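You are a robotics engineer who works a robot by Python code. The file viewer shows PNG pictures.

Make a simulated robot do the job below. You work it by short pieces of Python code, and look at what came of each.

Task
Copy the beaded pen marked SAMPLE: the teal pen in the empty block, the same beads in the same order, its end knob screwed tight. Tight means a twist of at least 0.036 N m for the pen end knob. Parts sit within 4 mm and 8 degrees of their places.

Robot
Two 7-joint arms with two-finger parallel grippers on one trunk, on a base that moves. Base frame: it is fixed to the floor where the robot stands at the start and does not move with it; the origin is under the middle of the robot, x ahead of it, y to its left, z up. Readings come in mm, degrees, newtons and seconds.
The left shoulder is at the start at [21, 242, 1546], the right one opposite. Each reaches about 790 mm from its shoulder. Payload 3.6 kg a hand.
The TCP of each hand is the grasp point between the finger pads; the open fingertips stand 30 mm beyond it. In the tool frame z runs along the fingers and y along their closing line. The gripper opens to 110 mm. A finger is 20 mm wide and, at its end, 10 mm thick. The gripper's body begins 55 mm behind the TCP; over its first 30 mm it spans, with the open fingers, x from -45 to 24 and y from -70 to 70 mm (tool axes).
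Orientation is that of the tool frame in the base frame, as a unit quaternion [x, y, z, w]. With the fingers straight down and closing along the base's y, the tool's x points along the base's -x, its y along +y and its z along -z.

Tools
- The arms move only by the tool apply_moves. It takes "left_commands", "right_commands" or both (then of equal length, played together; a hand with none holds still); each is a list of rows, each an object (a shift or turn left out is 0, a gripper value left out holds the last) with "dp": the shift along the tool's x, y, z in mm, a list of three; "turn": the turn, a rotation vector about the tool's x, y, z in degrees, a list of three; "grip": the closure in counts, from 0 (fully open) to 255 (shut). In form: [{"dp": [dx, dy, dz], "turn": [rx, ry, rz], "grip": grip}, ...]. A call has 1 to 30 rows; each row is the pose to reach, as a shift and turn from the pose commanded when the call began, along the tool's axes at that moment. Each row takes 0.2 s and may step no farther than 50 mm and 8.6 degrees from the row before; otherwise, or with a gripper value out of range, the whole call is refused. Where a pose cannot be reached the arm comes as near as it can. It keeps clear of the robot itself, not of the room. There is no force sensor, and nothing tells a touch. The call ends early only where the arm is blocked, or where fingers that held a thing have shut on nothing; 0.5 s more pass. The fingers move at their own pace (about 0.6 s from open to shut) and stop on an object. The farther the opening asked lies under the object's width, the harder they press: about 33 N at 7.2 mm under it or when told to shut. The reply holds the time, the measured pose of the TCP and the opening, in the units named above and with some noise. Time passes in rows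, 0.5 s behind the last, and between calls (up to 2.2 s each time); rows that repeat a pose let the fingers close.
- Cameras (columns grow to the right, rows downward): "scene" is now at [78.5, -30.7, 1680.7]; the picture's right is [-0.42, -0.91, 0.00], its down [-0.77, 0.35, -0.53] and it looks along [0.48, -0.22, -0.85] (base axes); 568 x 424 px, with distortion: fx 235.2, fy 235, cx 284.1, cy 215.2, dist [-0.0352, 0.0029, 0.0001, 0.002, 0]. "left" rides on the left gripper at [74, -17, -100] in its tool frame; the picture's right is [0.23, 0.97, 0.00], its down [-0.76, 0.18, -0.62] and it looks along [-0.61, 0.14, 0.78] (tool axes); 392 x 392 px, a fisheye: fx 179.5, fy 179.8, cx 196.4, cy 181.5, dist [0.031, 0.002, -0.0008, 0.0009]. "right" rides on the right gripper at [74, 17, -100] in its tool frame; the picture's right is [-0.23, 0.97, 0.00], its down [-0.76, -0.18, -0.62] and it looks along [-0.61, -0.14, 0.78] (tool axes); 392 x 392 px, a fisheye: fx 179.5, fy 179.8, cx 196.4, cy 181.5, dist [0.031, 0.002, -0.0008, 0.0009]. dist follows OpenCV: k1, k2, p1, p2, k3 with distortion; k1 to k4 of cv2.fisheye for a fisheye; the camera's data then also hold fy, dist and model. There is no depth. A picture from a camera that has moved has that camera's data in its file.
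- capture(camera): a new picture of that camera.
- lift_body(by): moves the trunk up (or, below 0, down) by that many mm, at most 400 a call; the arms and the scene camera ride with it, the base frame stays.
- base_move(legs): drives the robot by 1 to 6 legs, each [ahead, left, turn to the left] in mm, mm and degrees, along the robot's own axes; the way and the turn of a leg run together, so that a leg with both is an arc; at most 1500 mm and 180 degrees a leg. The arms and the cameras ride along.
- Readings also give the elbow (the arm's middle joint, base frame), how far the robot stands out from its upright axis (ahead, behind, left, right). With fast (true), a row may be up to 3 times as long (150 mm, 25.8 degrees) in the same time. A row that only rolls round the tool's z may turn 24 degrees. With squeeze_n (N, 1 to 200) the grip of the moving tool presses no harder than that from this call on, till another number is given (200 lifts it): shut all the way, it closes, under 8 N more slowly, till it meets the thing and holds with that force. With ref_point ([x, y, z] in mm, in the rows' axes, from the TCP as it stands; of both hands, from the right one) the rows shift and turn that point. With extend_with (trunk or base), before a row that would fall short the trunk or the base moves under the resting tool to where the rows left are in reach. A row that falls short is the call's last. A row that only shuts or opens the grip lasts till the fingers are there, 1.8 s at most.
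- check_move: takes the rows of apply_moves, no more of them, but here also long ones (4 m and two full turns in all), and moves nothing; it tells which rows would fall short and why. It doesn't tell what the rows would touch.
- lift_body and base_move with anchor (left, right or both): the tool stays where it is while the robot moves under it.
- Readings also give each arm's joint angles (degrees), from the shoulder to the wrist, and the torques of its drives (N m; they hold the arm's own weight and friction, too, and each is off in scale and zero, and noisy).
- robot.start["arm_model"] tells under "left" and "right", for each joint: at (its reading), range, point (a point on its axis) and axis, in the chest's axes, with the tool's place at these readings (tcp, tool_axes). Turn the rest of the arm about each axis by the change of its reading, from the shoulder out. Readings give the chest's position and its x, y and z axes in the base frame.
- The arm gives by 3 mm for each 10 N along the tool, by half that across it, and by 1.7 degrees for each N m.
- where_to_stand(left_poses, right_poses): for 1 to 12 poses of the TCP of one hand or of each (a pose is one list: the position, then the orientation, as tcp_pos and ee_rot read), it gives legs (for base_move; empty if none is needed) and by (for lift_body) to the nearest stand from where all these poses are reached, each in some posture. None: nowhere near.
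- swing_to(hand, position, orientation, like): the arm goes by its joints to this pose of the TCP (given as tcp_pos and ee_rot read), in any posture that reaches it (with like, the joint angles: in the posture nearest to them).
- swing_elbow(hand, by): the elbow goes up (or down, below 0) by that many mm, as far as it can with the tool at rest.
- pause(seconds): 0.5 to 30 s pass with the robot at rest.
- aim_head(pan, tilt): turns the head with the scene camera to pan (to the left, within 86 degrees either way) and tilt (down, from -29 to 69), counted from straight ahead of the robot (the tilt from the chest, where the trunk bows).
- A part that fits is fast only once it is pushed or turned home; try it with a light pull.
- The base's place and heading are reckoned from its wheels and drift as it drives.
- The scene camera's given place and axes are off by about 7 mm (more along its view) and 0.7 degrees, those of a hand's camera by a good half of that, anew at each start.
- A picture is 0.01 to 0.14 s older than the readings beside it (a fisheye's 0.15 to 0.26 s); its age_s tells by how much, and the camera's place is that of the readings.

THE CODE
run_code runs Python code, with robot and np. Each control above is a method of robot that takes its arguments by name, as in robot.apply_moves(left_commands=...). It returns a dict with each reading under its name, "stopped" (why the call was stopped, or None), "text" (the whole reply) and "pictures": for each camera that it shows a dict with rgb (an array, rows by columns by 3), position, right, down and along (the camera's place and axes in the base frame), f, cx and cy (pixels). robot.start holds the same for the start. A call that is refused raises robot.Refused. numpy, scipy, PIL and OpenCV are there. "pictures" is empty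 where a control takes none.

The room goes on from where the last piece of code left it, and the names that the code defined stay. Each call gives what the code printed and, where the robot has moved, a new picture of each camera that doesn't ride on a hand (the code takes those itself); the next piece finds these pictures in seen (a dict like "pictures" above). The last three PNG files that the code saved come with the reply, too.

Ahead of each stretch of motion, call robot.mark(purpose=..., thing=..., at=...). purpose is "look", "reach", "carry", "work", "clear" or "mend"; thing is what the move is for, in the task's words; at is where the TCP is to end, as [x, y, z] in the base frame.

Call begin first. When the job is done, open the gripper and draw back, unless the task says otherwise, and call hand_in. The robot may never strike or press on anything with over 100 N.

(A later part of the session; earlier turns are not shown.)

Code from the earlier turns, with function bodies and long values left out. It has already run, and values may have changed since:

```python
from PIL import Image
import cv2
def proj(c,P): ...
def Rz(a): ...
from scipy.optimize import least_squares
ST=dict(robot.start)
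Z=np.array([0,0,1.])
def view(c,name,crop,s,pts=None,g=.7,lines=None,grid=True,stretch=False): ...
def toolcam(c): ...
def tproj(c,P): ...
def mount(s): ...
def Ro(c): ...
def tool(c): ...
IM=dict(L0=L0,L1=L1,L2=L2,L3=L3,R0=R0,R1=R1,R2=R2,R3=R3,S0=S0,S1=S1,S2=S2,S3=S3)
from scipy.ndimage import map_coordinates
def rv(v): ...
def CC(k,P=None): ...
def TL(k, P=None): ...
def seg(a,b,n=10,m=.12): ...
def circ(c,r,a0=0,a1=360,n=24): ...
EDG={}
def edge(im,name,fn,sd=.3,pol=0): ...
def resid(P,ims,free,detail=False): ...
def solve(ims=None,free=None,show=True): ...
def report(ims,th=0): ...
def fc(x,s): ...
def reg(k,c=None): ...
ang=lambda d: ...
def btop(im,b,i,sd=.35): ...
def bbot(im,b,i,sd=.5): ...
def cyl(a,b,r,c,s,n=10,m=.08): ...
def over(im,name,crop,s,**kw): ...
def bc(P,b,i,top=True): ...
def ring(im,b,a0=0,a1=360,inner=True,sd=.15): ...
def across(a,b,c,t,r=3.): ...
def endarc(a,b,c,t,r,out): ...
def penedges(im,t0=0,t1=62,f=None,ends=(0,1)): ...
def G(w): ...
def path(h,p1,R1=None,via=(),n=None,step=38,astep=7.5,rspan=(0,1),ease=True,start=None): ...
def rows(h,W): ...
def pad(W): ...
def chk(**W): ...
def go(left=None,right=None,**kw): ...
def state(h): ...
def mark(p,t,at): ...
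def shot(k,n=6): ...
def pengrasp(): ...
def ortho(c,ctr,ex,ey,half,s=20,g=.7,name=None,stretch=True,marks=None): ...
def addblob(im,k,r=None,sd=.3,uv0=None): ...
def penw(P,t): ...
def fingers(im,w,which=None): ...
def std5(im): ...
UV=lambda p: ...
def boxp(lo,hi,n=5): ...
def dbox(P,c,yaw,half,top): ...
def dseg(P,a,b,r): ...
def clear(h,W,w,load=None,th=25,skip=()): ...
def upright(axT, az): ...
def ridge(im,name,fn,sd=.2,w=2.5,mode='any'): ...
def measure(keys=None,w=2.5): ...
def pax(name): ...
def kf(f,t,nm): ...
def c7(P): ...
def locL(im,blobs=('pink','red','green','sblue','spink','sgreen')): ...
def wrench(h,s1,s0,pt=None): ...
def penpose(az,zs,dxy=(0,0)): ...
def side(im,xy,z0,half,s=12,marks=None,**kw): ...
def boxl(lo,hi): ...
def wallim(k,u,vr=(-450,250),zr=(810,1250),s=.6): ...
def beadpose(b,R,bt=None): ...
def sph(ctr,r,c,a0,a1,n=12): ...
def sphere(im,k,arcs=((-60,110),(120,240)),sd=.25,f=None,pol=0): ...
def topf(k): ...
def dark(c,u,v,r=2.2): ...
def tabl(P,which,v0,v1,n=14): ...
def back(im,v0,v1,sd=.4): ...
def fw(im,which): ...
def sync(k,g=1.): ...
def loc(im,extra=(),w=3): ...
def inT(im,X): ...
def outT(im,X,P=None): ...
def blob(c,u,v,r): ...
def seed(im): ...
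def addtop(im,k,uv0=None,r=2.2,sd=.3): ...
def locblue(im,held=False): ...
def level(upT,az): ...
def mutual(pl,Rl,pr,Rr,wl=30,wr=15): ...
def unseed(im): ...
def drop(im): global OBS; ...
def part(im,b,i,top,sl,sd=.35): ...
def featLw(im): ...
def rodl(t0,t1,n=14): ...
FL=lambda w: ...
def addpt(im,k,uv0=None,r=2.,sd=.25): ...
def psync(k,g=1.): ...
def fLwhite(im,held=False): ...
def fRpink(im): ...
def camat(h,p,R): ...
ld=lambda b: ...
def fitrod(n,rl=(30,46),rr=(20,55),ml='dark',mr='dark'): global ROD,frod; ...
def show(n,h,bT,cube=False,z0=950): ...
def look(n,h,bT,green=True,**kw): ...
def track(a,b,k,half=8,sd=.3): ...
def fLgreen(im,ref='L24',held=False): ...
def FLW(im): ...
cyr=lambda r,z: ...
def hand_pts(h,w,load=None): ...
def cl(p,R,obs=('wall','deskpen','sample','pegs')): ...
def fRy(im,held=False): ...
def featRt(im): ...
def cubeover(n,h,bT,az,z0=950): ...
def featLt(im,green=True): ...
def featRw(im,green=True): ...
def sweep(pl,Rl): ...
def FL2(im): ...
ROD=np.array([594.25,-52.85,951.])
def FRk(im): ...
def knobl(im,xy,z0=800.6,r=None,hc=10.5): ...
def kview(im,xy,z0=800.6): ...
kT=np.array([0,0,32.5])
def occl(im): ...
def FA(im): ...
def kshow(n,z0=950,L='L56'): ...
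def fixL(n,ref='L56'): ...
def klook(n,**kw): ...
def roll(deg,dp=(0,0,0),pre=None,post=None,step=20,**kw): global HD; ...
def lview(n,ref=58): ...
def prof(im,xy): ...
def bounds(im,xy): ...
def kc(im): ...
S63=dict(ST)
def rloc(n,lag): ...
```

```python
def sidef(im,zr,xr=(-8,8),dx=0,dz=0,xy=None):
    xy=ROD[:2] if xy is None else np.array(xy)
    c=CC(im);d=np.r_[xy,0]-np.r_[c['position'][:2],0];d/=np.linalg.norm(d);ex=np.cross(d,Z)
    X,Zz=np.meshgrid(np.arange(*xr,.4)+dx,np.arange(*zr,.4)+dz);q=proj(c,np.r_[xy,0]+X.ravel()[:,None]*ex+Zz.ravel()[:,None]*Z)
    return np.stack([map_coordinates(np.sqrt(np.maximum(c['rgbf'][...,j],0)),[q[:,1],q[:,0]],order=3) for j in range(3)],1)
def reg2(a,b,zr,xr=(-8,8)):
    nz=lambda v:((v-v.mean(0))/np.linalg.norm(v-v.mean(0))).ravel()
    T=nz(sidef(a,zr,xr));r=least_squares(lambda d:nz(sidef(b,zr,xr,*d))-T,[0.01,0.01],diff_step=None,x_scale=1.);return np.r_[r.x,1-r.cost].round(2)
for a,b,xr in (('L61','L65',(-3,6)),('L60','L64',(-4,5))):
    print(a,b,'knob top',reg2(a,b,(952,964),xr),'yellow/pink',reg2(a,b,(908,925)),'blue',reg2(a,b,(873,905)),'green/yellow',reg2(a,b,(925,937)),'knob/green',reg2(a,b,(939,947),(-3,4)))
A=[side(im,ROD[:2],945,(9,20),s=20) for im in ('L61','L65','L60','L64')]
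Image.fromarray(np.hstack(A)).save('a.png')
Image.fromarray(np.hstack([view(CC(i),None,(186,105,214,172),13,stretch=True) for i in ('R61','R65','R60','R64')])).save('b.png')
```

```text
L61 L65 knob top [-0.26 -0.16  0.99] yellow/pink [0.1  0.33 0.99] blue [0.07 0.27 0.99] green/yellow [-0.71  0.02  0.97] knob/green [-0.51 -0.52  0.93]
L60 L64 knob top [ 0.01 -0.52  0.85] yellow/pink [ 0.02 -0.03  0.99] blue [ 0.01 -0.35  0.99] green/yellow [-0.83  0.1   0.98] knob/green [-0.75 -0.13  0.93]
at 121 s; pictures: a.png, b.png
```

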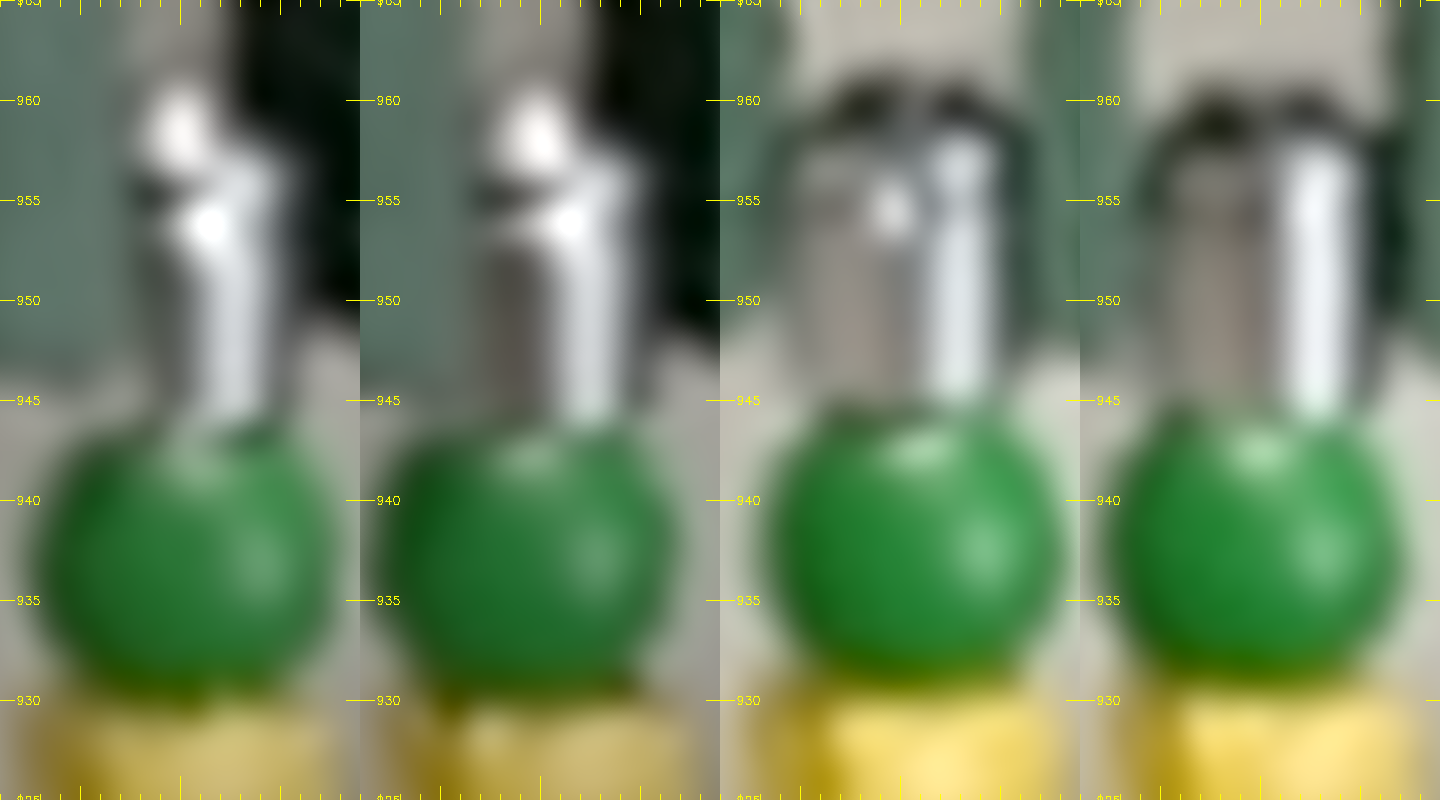

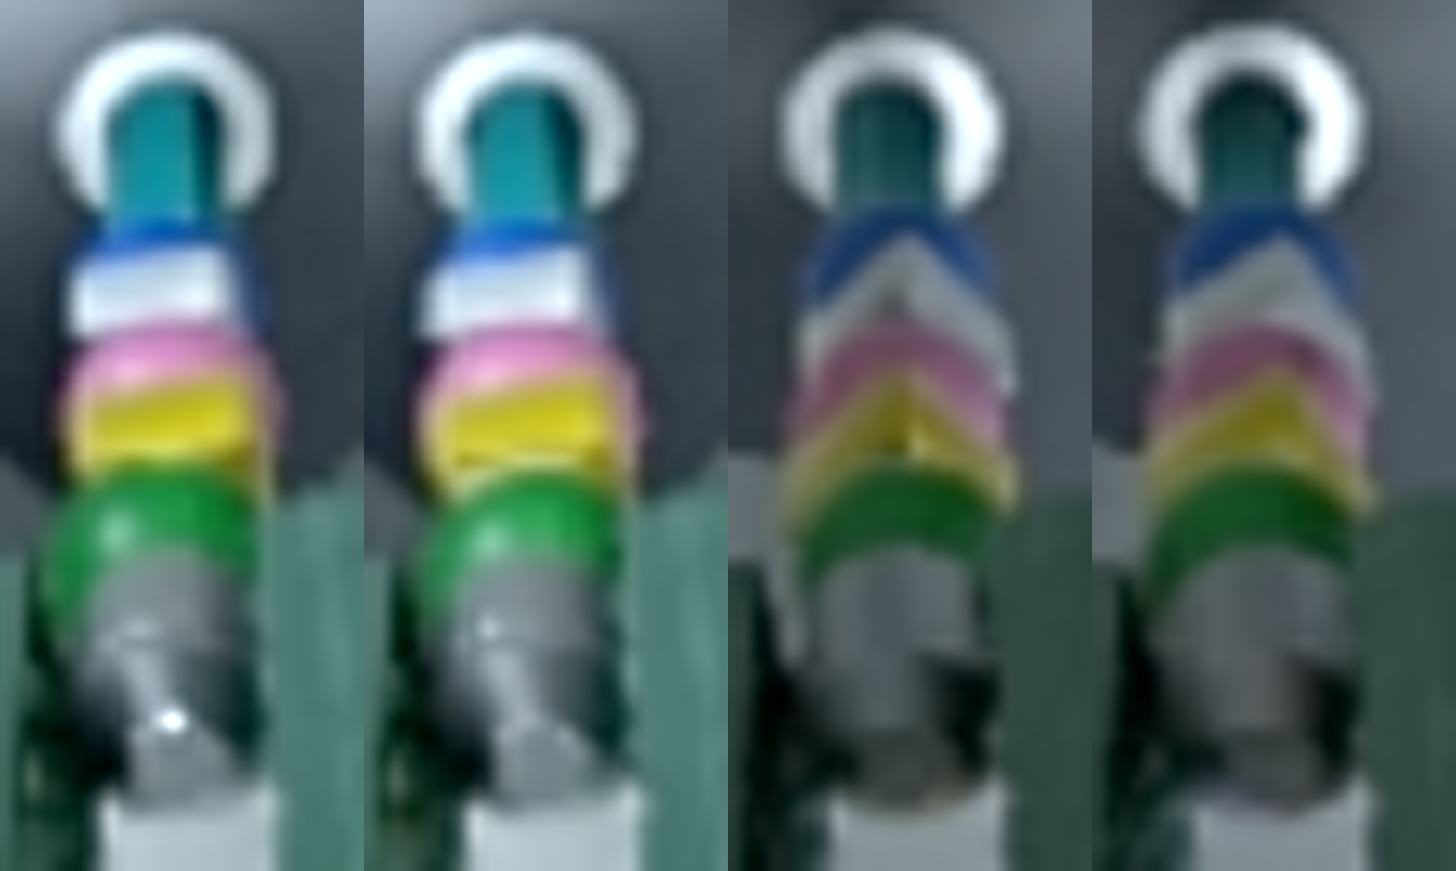

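```python
roll(-312,(0,0,0),pre=[((0,0,0),G(24))],step=22.5)
S66=dict(ST)
lview(66);print(bounds('L66',ROD[:2]))
def cmp(a,b,xr=(-6,6)):print(a,b,'knob top',reg2(a,b,(952,964),xr),'yellow/pink',reg2(a,b,(908,925)),'blue',reg2(a,b,(873,905)),'green/yellow',reg2(a,b,(925,937)),'knob/green',reg2(a,b,(939,947),(-3,4)))
cmp('L63','L66')
rloc(66,-3.5)
A=[side(im,ROD[:2],945,(9,20),s=20) for im in ('L63','L66')]+[side(im,[579.2,-207],945,(9,20),s=20) for im in ('L63','L66')]
Image.fromarray(np.hstack(A)).save('b.png')
```

```text
15 every row is in reach
t 125.1 right cmd [593.   -52.65 978.9 ] err [ 1.3  -0.35  0.1 ] [-0.16  0.01  0.02] w 24.5 
  q [58.3, -17.3, -68.2, 67.1, 90.7, -128.2, -149.8] tq [11.69, -6.09, 4.09, 5.11, -0.07, 0.1, -0.05] elbow [451.5, -301.1, 1127.2] chest [213.1, -141.3, 1289.7]
heading 260.0 stopped None
L66 cam-derived err [ 3.11 -1.43  2.93] [ 0.3  -0.04  0.06]
left picture shift [ 0.1  -0.11]
R66 cam-derived err [-1.05  2.39  1.4 ] [-0.2   0.1   0.12]
[831.65 877.27 889.07 903.68 917.03 931.41 942.81]
L63 L66 knob top [-0.27 -0.37  0.93] yellow/pink [-0.13  0.08  1.  ] blue [-0.11  0.16  1.  ] green/yellow [-0.88  0.29  0.98] knob/green [-0.84 -0.26  0.92]
R66 purple blob off [ 2.04 -1.59]
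cost 33.8
nR66 [ 0.3  -1.43 -2.07  0.02  0.03  2.44] +- [0.67 0.6  0.96 0.13 0.14 0.2 ]
('R66', 'purple') [-1.35  0.22]
('R66', 'b0t3_0') (14, np.float64(0.31), np.float64(0.33))
('R66', 'b1t3_0') (5, np.float64(-0.33), np.float64(0.6))
R66 vis-cmd [ 2.2  -0.25 -0.68] [-0.17  0.13 -0.94]
TCP - rod [ 0.95 -0.05 27.22]
at 125 s; pictures: scene, a.png, b.png
```

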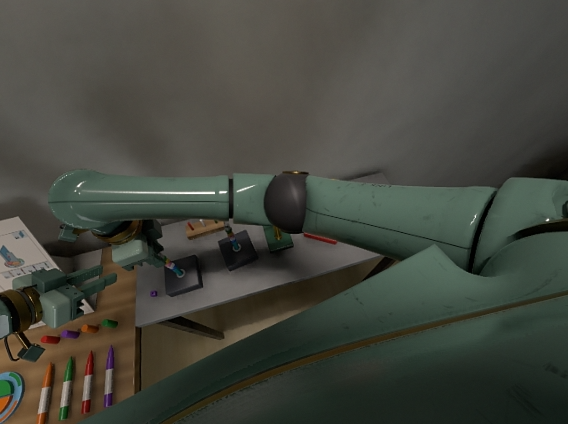

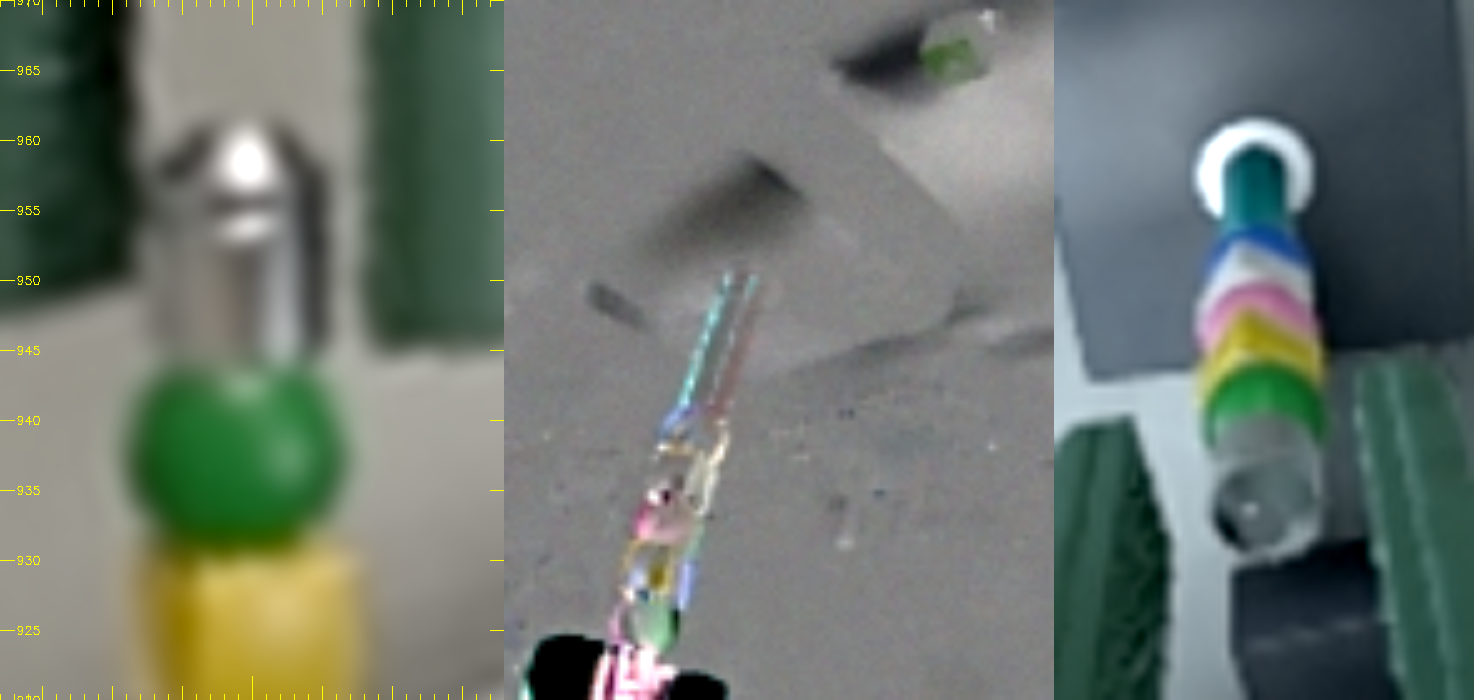

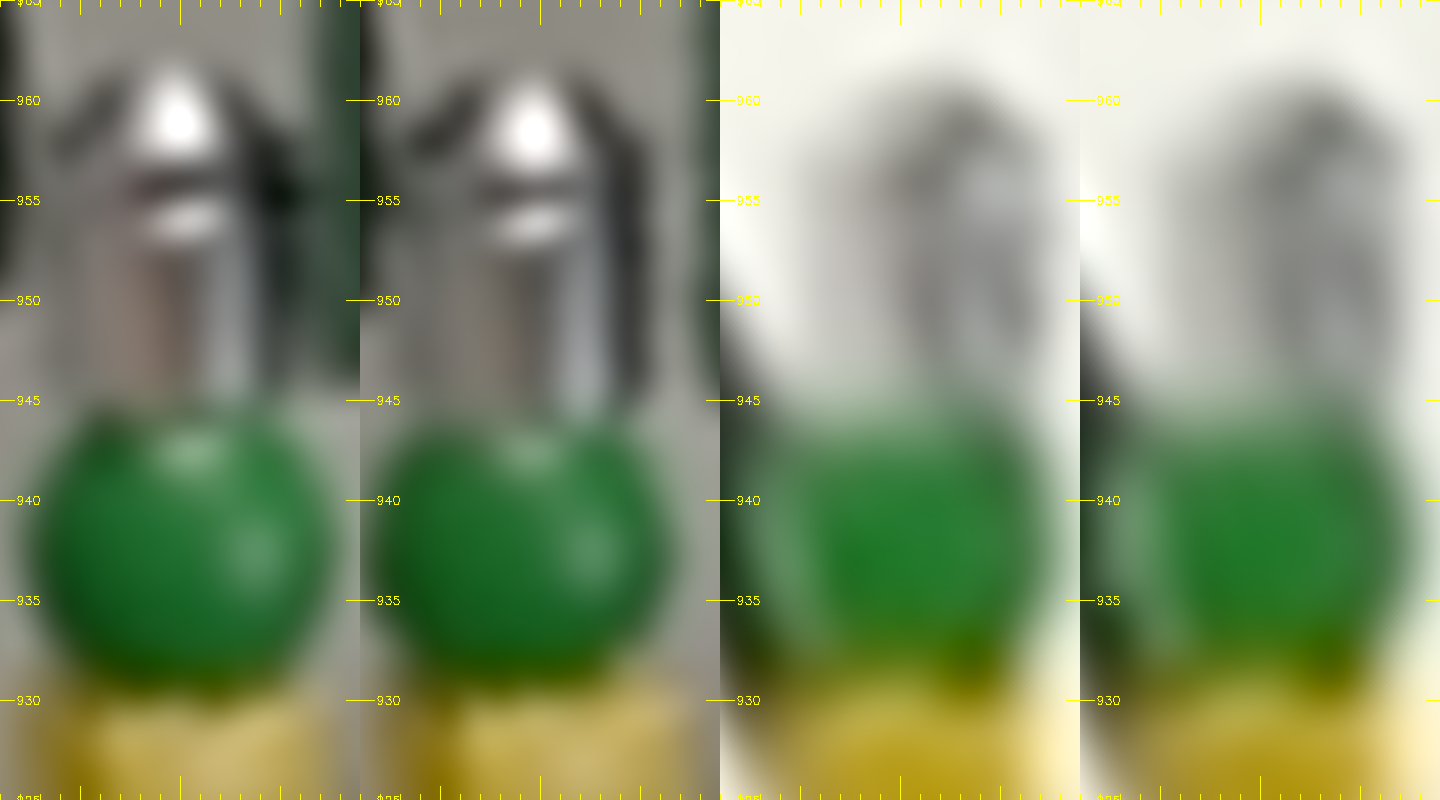

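```python
roll(156,(0,0,0),pre=[((0,0,0),255)],squeeze_n=12)
print(wrench('right',ST,S66,kT))
lview(67);print(bounds('L67',ROD[:2]));cmp('L64','L67',(-4,5))
```

```text
9 every row is in reach
t 128.8 right cmd [593.   -52.65 978.9 ] err [ 0.4  -1.55  0.2 ] [-0.05 -0.25  0.06] w 12.4 
  q [57.7, -17.2, -67.5, 67.8, 90.2, -129.0, 6.6] tq [11.51, -6.17, 4.14, 5.52, -0.01, 0.03, -0.08] elbow [450.3, -299.5, 1124.8] chest [213.1, -141.3, 1289.7]
heading 104.0 stopped None
(array([ 0.66,  0.59, -0.74]), array([-0.24, -0.06,  0.02,  0.32, -0.01, -0.01, -0.03]))
L67 cam-derived err [ 3.11 -1.43  2.82] [ 0.3  -0.03  0.06]
left picture shift [ 0.04 -0.05]
R67 cam-derived err [0.27 2.45 2.35] [-0.11 -0.17  0.07]
[831.54 877.81 889.36 904.31 917.5  931.81 943.17]
L64 L67 knob top [-0.46  0.17  0.98] yellow/pink [-0.27  0.55  0.99] blue [-0.18  0.79  0.99] green/yellow [-0.25  0.42  0.98] knob/green [-0.46  0.62  0.99]
at 129 s; pictures: scene, a.png
```

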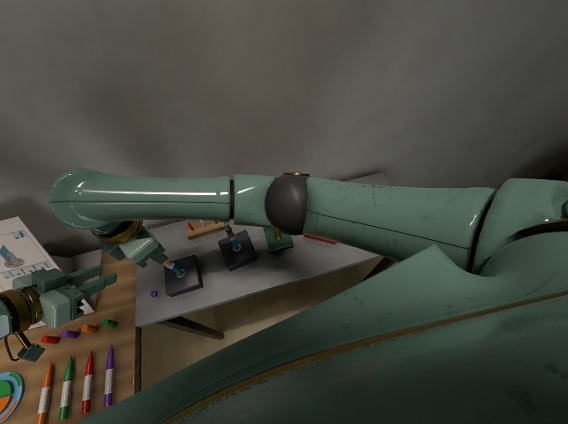

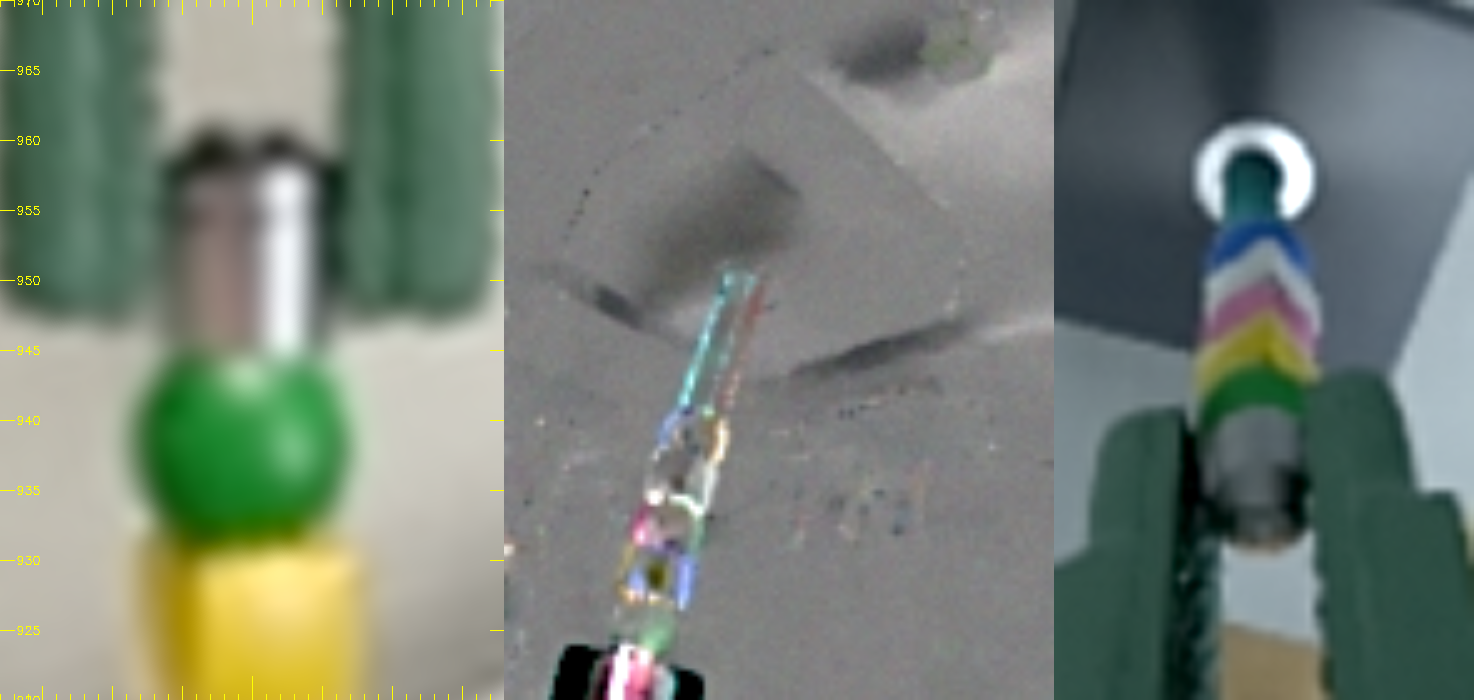

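```python
roll(156,(0,.2,-.6))
print(wrench('right',ST,S66,kT))
lview(68);print(bounds('L68',ROD[:2]));cmp('L65','L68',(-3,6))
```

```text
8 every row is in reach
t 131.0 right cmd [593.   -52.45 978.3 ] err [ 0.1  -1.15  1.2 ] [-0.05 -0.1  -0.31] w 12.5 
  q [57.3, -17.3, -67.1, 67.8, 90.0, -129.4, 162.7] tq [10.69, -5.72, 3.72, 5.19, -0.05, 0.02, -0.12] elbow [450.3, -300.0, 1125.1] chest [213.0, -141.3, 1289.8]
heading -52.0 stopped None
(array([0.47, 0.54, 1.46]), array([-0.36, -0.13, -0.01,  0.46, -0.02, -0.01, -0.07]))
L68 cam-derived err [ 3.   -1.44  2.82] [ 0.3  -0.03  0.05]
left picture shift [ 0.11 -0.05]
R68 cam-derived err [0.38 0.13 1.53] [-0.06  0.07 -0.18]
[831.74 877.74 889.51 904.37 917.71 931.94 942.88]
L65 L68 knob top [0.9  0.59 0.99] yellow/pink [0.4  1.19 0.99] blue [0.31 1.37 0.99] green/yellow [0.58 1.45 0.99] knob/green [0.66 1.08 0.97]
at 131 s; pictures: scene, a.png
```

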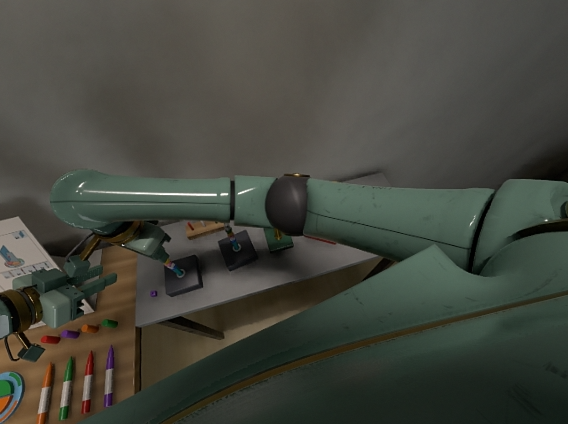

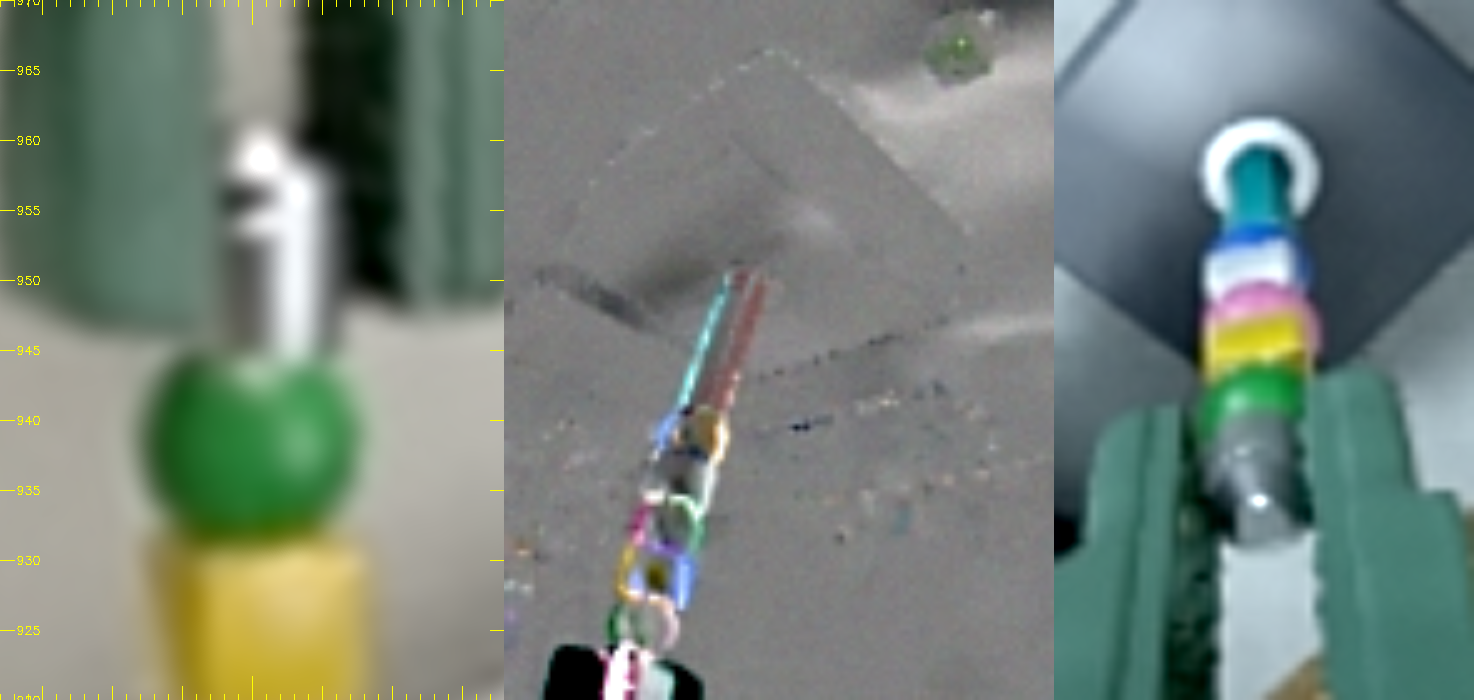

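```python
roll(-312,(0,0,0),pre=[((0,0,0),G(24))],step=22.5)
S69=dict(ST)
lview(69);print(bounds('L69',ROD[:2]))
cmp('L66','L69');cmp('L63','L69')
rloc(69,-2)
A=[side(im,ROD[:2],945,(9,20),s=20) for im in ('L63','L66','L69')]+[side(im,[579.2,-207],945,(9,20),s=20) for im in ('L68',)]
Image.fromarray(np.hstack(A)).save('b.png')
```

```text
15 every row is in reach
t 134.7 right cmd [593.   -52.45 978.3 ] err [ 0.4   0.65 -0.6 ] [-0.42 -0.21  0.02] w 24.6 
  q [58.2, -17.4, -68.4, 67.3, 90.4, -128.1, -149.8] tq [11.99, -7.03, 3.88, 4.98, -0.04, 0.1, -0.09] elbow [451.0, -301.7, 1127.0] chest [211.6, -141.7, 1290.2]
heading 260.0 stopped None
L69 cam-derived err [ 3.11 -1.43  2.82] [ 0.3  -0.03  0.06]
left picture shift [ 0.16 -0.06]
R69 cam-derived err [-0.69  1.51  0.71] [-0.28 -0.05  0.2 ]
[831.57 877.18 888.9  903.62 916.87 931.15 942.53]
L66 L69 knob top [ 0.28 -0.5   0.94] yellow/pink [ 0.22 -0.04  1.  ] blue [ 0.03 -0.11  1.  ] green/yellow [ 0.36 -0.22  0.99] knob/green [ 0.21 -0.12  0.98]
L63 L69 knob top [ 0.13 -0.94  0.86] yellow/pink [0.09 0.03 1.  ] blue [-0.08  0.05  1.  ] green/yellow [-0.5   0.05  0.99] knob/green [-0.68 -0.4   0.89]
R69 purple blob off [ 0.08 -0.38]
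cost 22.0
nR69 [ 1.86 -1.32 -0.1  -0.16 -0.08 -0.37] +- [0.65 0.72 0.96 0.15 0.14 0.19]
('R69', 'purple') [-1.44  0.12]
('R69', 'b0t1_0') (8, np.float64(0.12), np.float64(0.87))
('R69', 'b0t3_0') (7, np.float64(0.06), np.float64(0.7))
('R69', 'b1t1_0') (5, np.float64(-0.38), np.float64(0.51))
R69 vis-cmd [0.89 0.13 0.76] [-0.44 -0.13 -2.17]
TCP - rod [-0.36  0.53 28.06]
at 135 s; pictures: scene, a.png, b.png
```

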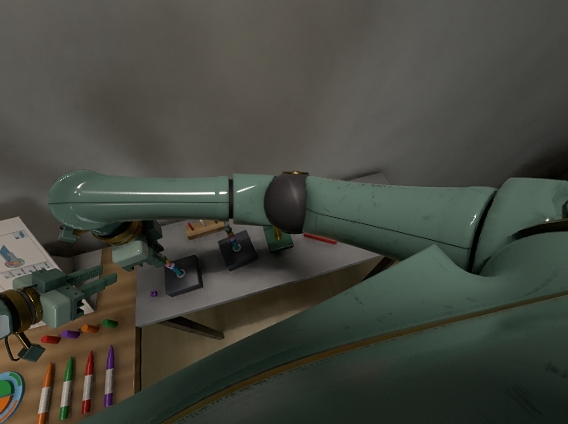

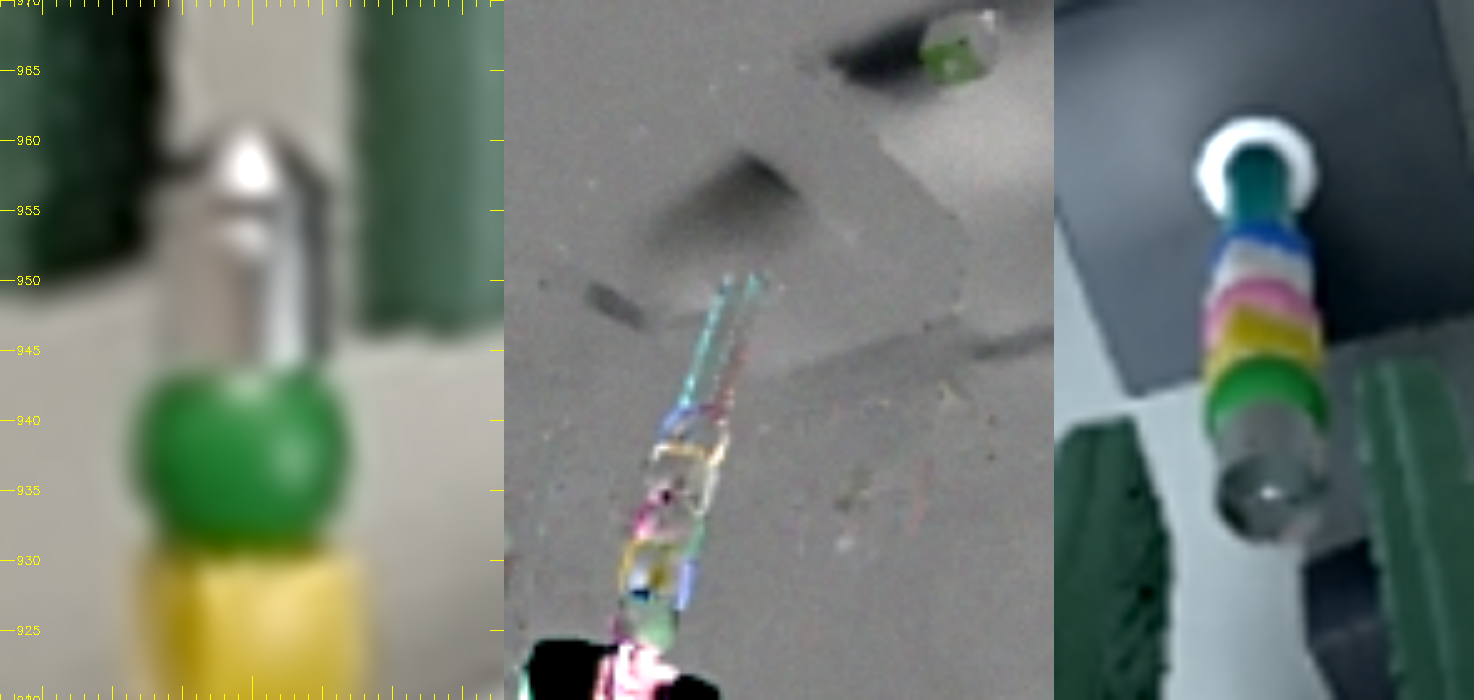

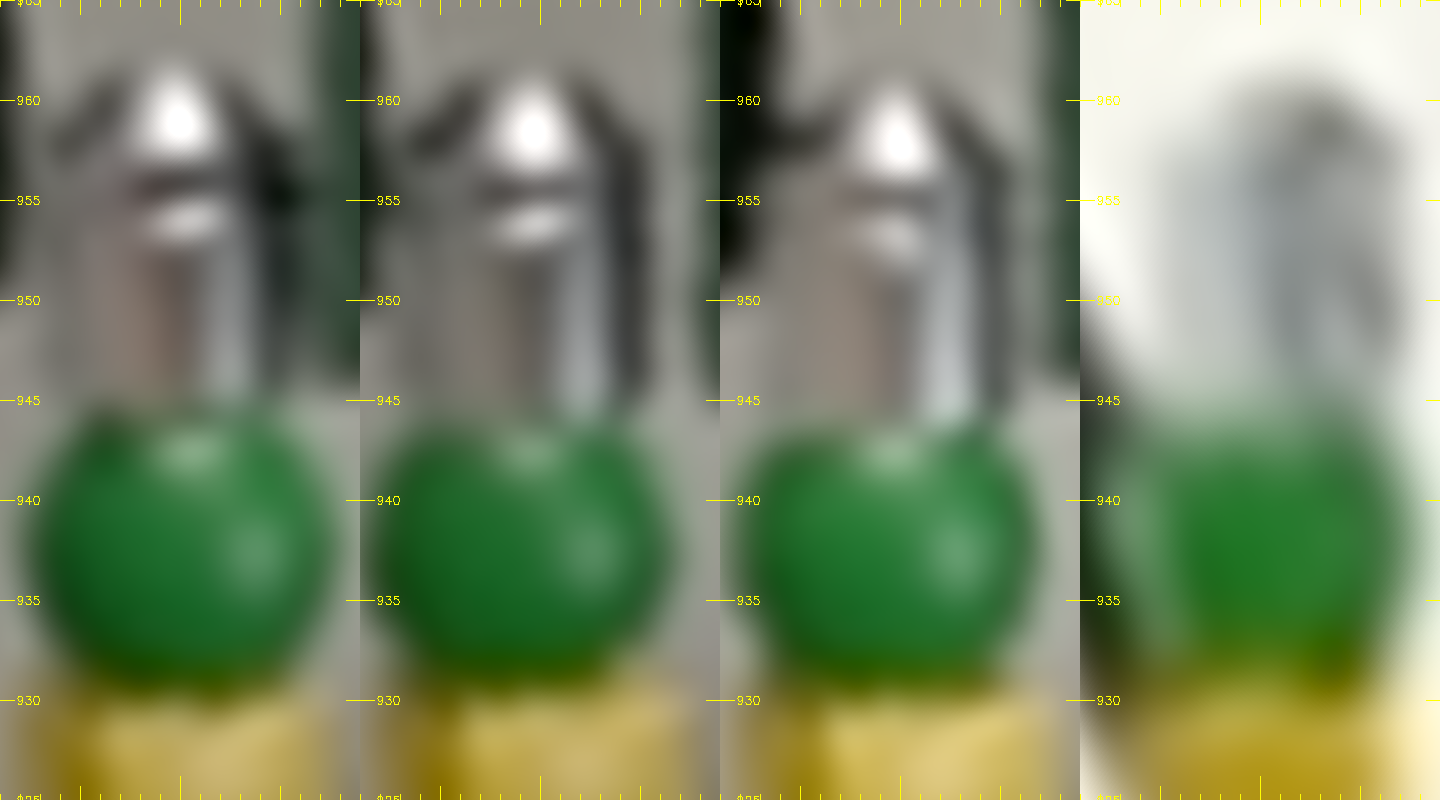

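```python
roll(156,(0,0,-.5),pre=[((0,0,0),255)],squeeze_n=12)
print(wrench('right',ST,S69,kT))
lview(70);print(bounds('L70',ROD[:2]));cmp('L67','L70',(-4,5));cmp('L64','L70',(-4,5))
```

```text
9 every row is in reach
t 137.9 right cmd [593.   -52.45 977.8 ] err [0.6  0.15 0.  ] [ 0.11 -0.23 -0.35] w 11.9 
  q [58.1, -17.1, -68.0, 67.9, 90.4, -128.3, 6.7] tq [10.77, -5.67, 3.24, 3.89, 0.01, 0.06, -0.03] elbow [450.2, -302.6, 1128.0] chest [210.6, -140.8, 1289.8]
heading 104.0 stopped None
(array([0.37, 0.47, 3.9 ]), array([ 0.23,  0.32,  0.19, -0.22,  0.02,  0.02,  0.06]))
L70 cam-derived err [ 2.91 -1.43  2.93] [ 0.3  -0.05  0.06]
left picture shift [ 0.12 -0.08]
R70 cam-derived err [0.05 2.53 1.82] [ 0.16 -0.24 -0.42]
[831.54 876.65 888.67 903.01 916.45 930.47 942.29]
L67 L70 knob top [-0.29 -1.23  0.9 ] yellow/pink [-0.24 -1.05  0.99] blue [-0.18 -1.38  0.99] green/yellow [-0.05 -1.26  0.99] knob/green [-0.02 -1.31  0.99]
L64 L70 knob top [-0.8  -1.06  0.9 ] yellow/pink [-0.53 -0.54  0.99] blue [-0.38 -0.56  0.99] green/yellow [-0.33 -0.81  0.99] knob/green [-0.5  -0.73  0.97]
at 138 s; pictures: scene, a.png
```

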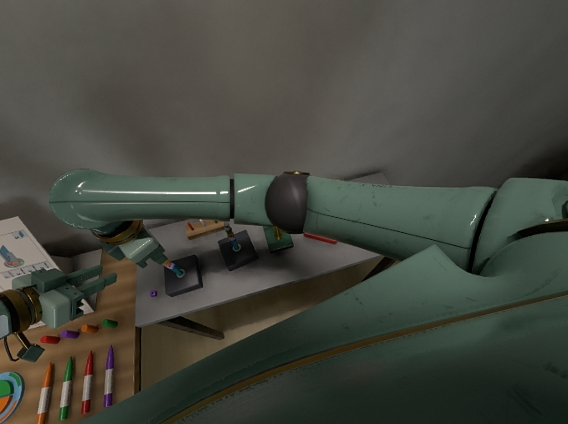

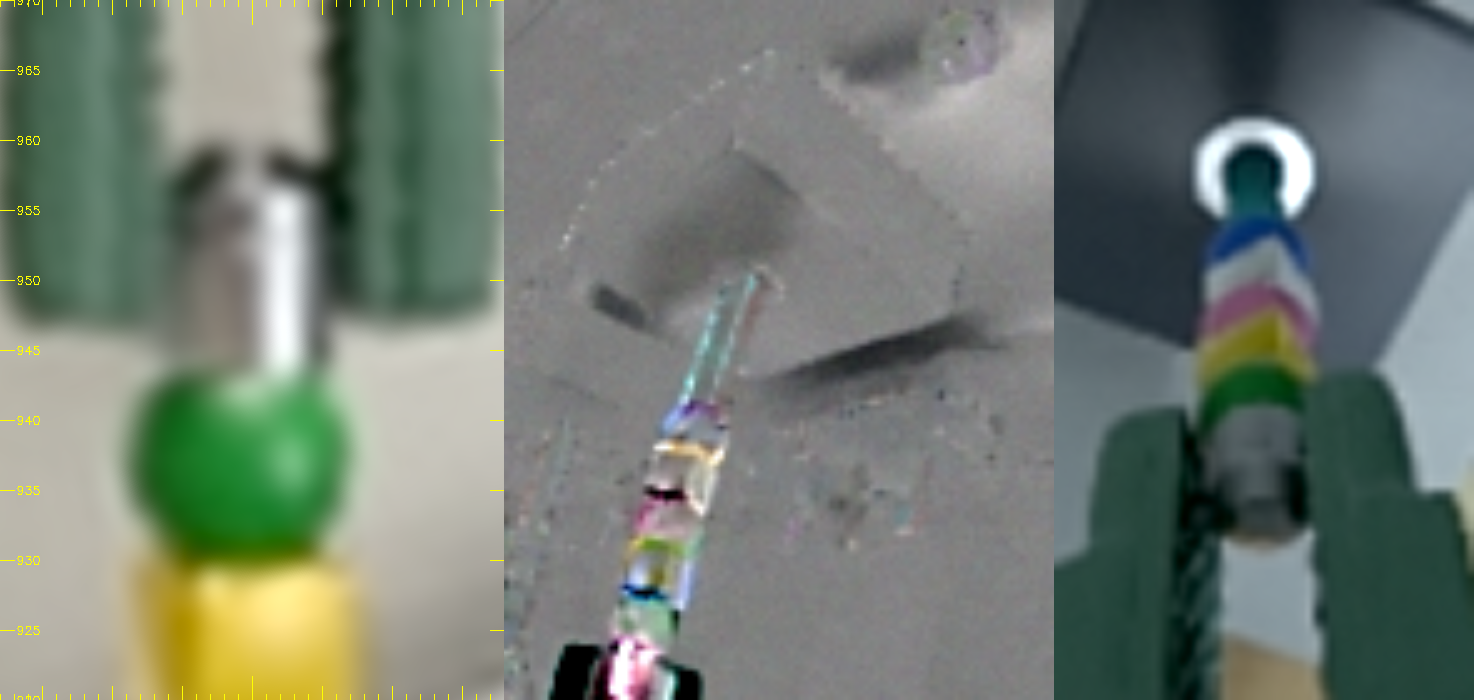

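```python
shot('L70',24);fixL(70)
ims=('L60','L64','L67','L70')
A=[]
for im in ims:
    dx,dz,_=reg2('L69',im,(895,926));dxk=reg2('L64',im,(946,955),(-5,6))[0]
    c=CC(im);d=np.r_[ROD[:2],0]-np.r_[c['position'][:2],0];d/=np.linalg.norm(d);ex=np.cross(d,Z)
    print(im,dx,dz,dxk)
    a=ortho(c,np.r_[ROD[:2],945+dz]+dxk*ex,ex,Z,(9,20),s=20).copy()
    for z in (960,944,931):cv2.line(a,(0,(965-z)*20),(360,(965-z)*20),(255,255,0),1)
    A.append(a)
    o=[]
    for x in (-2.5,-1.5,2.5,3.5):
        zs=np.arange(957,966,.05);q=proj(c,np.r_[ROD[:2],0]+(x+dxk)*ex+zs[:,None]*Z);v=map_coordinates(c['rgbf'].mean(2),[q[:,1],q[:,0]],order=3);bg=v[-40:].mean();th=(bg+v.min())/2;i=np.where(v<th)[0][-1];o.append(zs[i]-dz)
    print('  dome edge',np.round(o,2),np.mean(o).round(2))
Image.fromarray(np.hstack(A)).save('a.png')
Image.fromarray(np.hstack([view(CC(i),None,(186,105,214,172),13,stretch=True) for i in ('R60','R64','R67','R70')])).save('b.png')
```

```text
L70 cam-derived err [ 2.91 -1.43  2.93] [ 0.3  -0.05  0.06]
left picture shift [ 0.13 -0.11]
L60 0.3 0.29 -0.02
  dome edge [960.81 961.06 960.86 960.81] 960.88
L64 0.33 -0.01 -0.0
  dome edge [960.66 960.66 960.81 960.61] 960.68
L67 0.07 0.79 -0.44
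  dome edge [960.11 960.01 960.01 959.81] 959.98
L70 -0.01 -0.65 -0.55
  dome edge [960.25 960.4  960.05 959.75] 960.11
at 138 s; pictures: a.png, b.png
```

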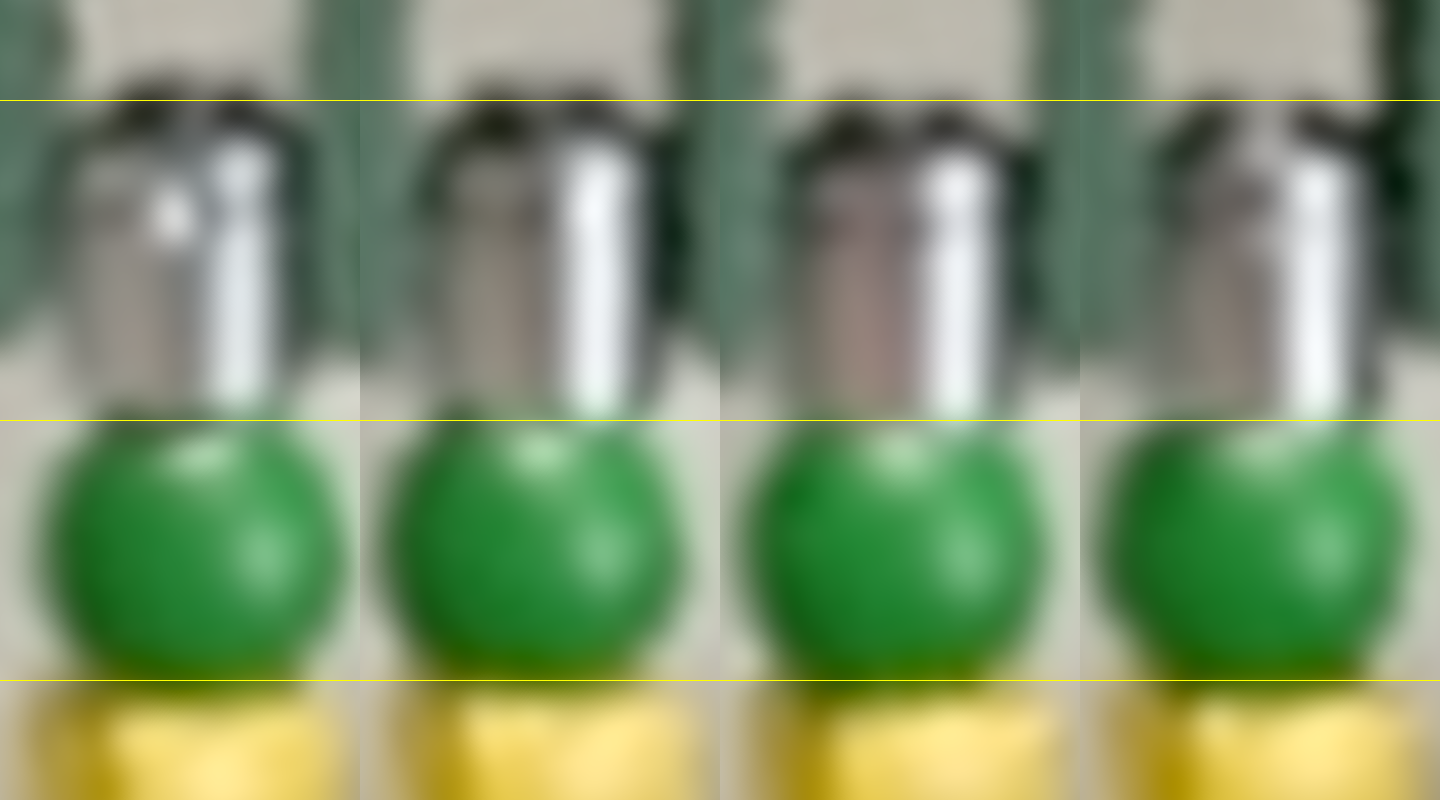

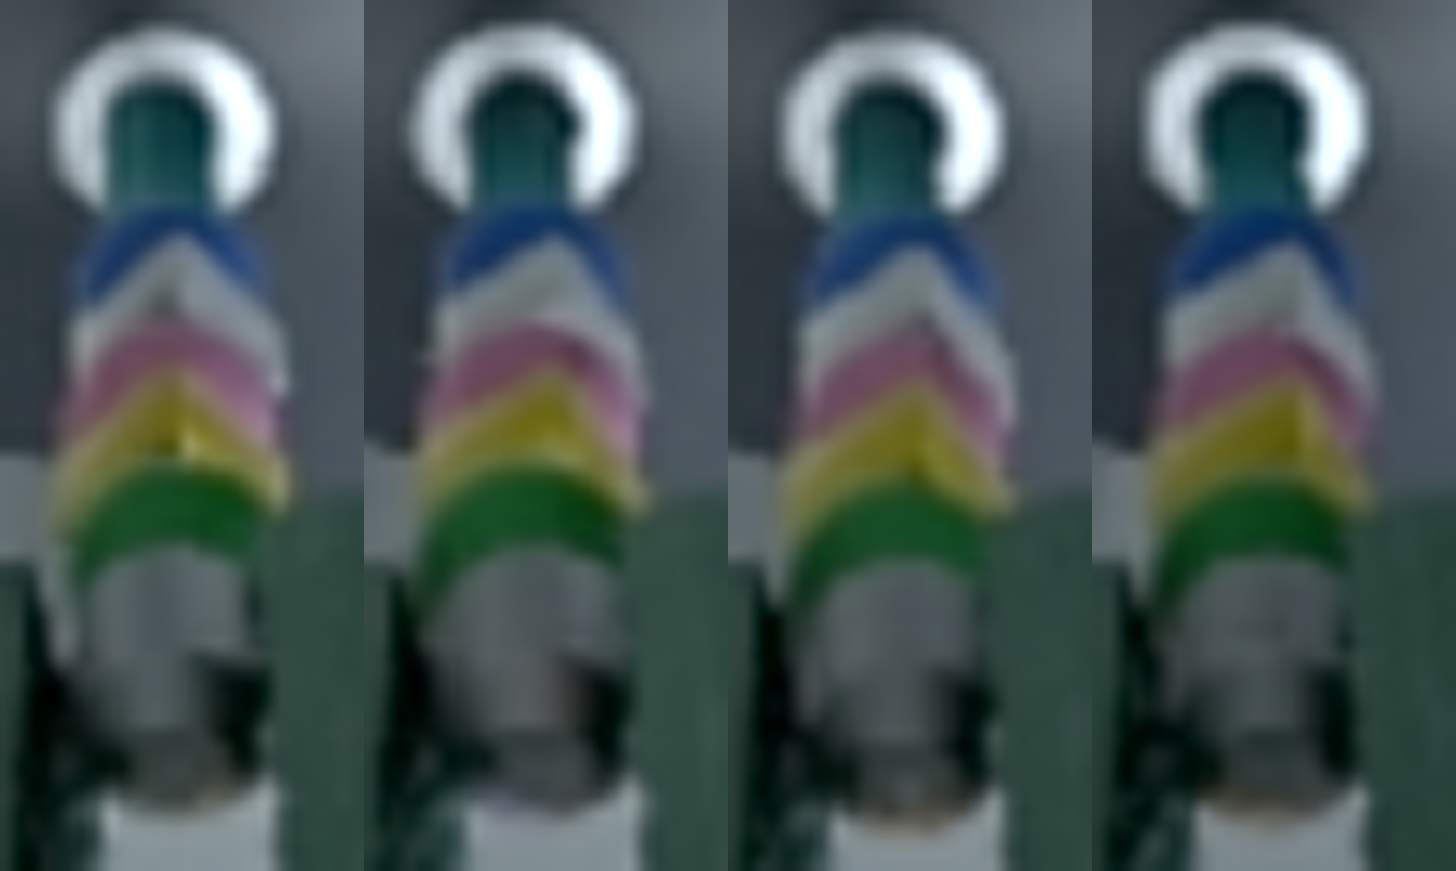

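```python
roll(126,(0,0,0),step=21)
print(wrench('right',ST,S69,kT))
lview(71);print(bounds('L71',ROD[:2]))
```

```text
6 every row is in reach
t 139.5 right cmd [593.   -52.45 977.8 ] err [ 2.2   0.45 -0.7 ] [-0.2   0.16 -0.01] w 12.6 
  q [57.5, -17.8, -66.9, 67.1, 89.8, -129.6, 132.2] tq [11.38, -6.46, 3.74, 4.82, -0.16, 0.17, -0.01] elbow [451.1, -298.2, 1122.8] chest [210.6, -140.8, 1289.5]
heading -22.0 stopped None
(array([-0.97, -0.7 ,  2.28]), array([-0.11,  0.18,  0.14,  0.26, -0.  ,  0.01,  0.08]))
L71 cam-derived err [ 3.02 -1.42  3.03] [ 0.31 -0.06  0.06]
left picture shift [ 0.05 -0.16]
R71 cam-derived err [2.21 1.21 1.98] [-0.22 -0.01  0.03]
[831.54 876.75 888.78 903.23 916.74 930.57 941.51]
at 140 s; pictures: scene, a.png
```

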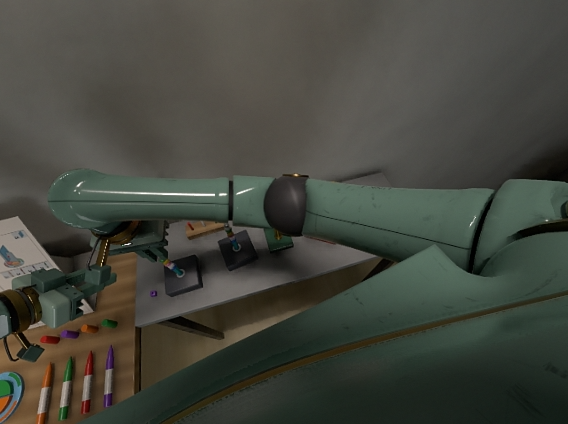

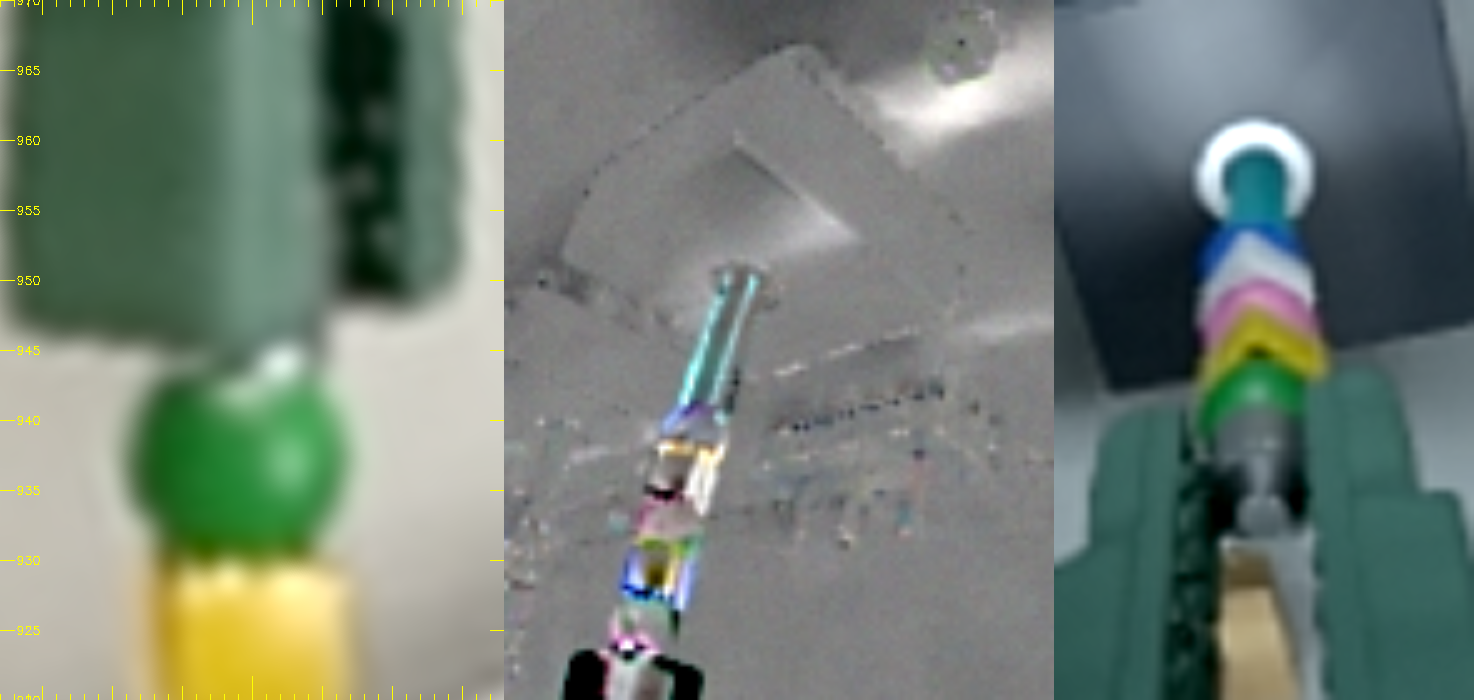

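```python
shot('L71',24);fixL(71);shot('R71',24)
A=[side(im,ROD[:2],892,(12,66),s=8) for im in ('L52','L58','L61','L65','L68','L69','L70','L71')]
Image.fromarray(np.hstack(A)).save('a.png')
A=[side(im,ROD[:2]+[.6,0],852,(9,24),s=14) for im in ('L52','L65','L68','L69','L70','L71')]
Image.fromarray(np.hstack(A)).save('b.png')
Image.fromarray(np.hstack([view(CC(i),None,(184,103,216,172),14,stretch=True) for i in ('R68','R70','R71')])).save('c.png')
```

```text
L71 cam-derived err [ 3.02 -1.42  3.03] [ 0.31 -0.06  0.06]
left picture shift [ 0.04 -0.18]
R71 cam-derived err [2.21 1.21 1.98] [-0.22 -0.01  0.03]
at 140 s; pictures: a.png, b.png, c.png
```

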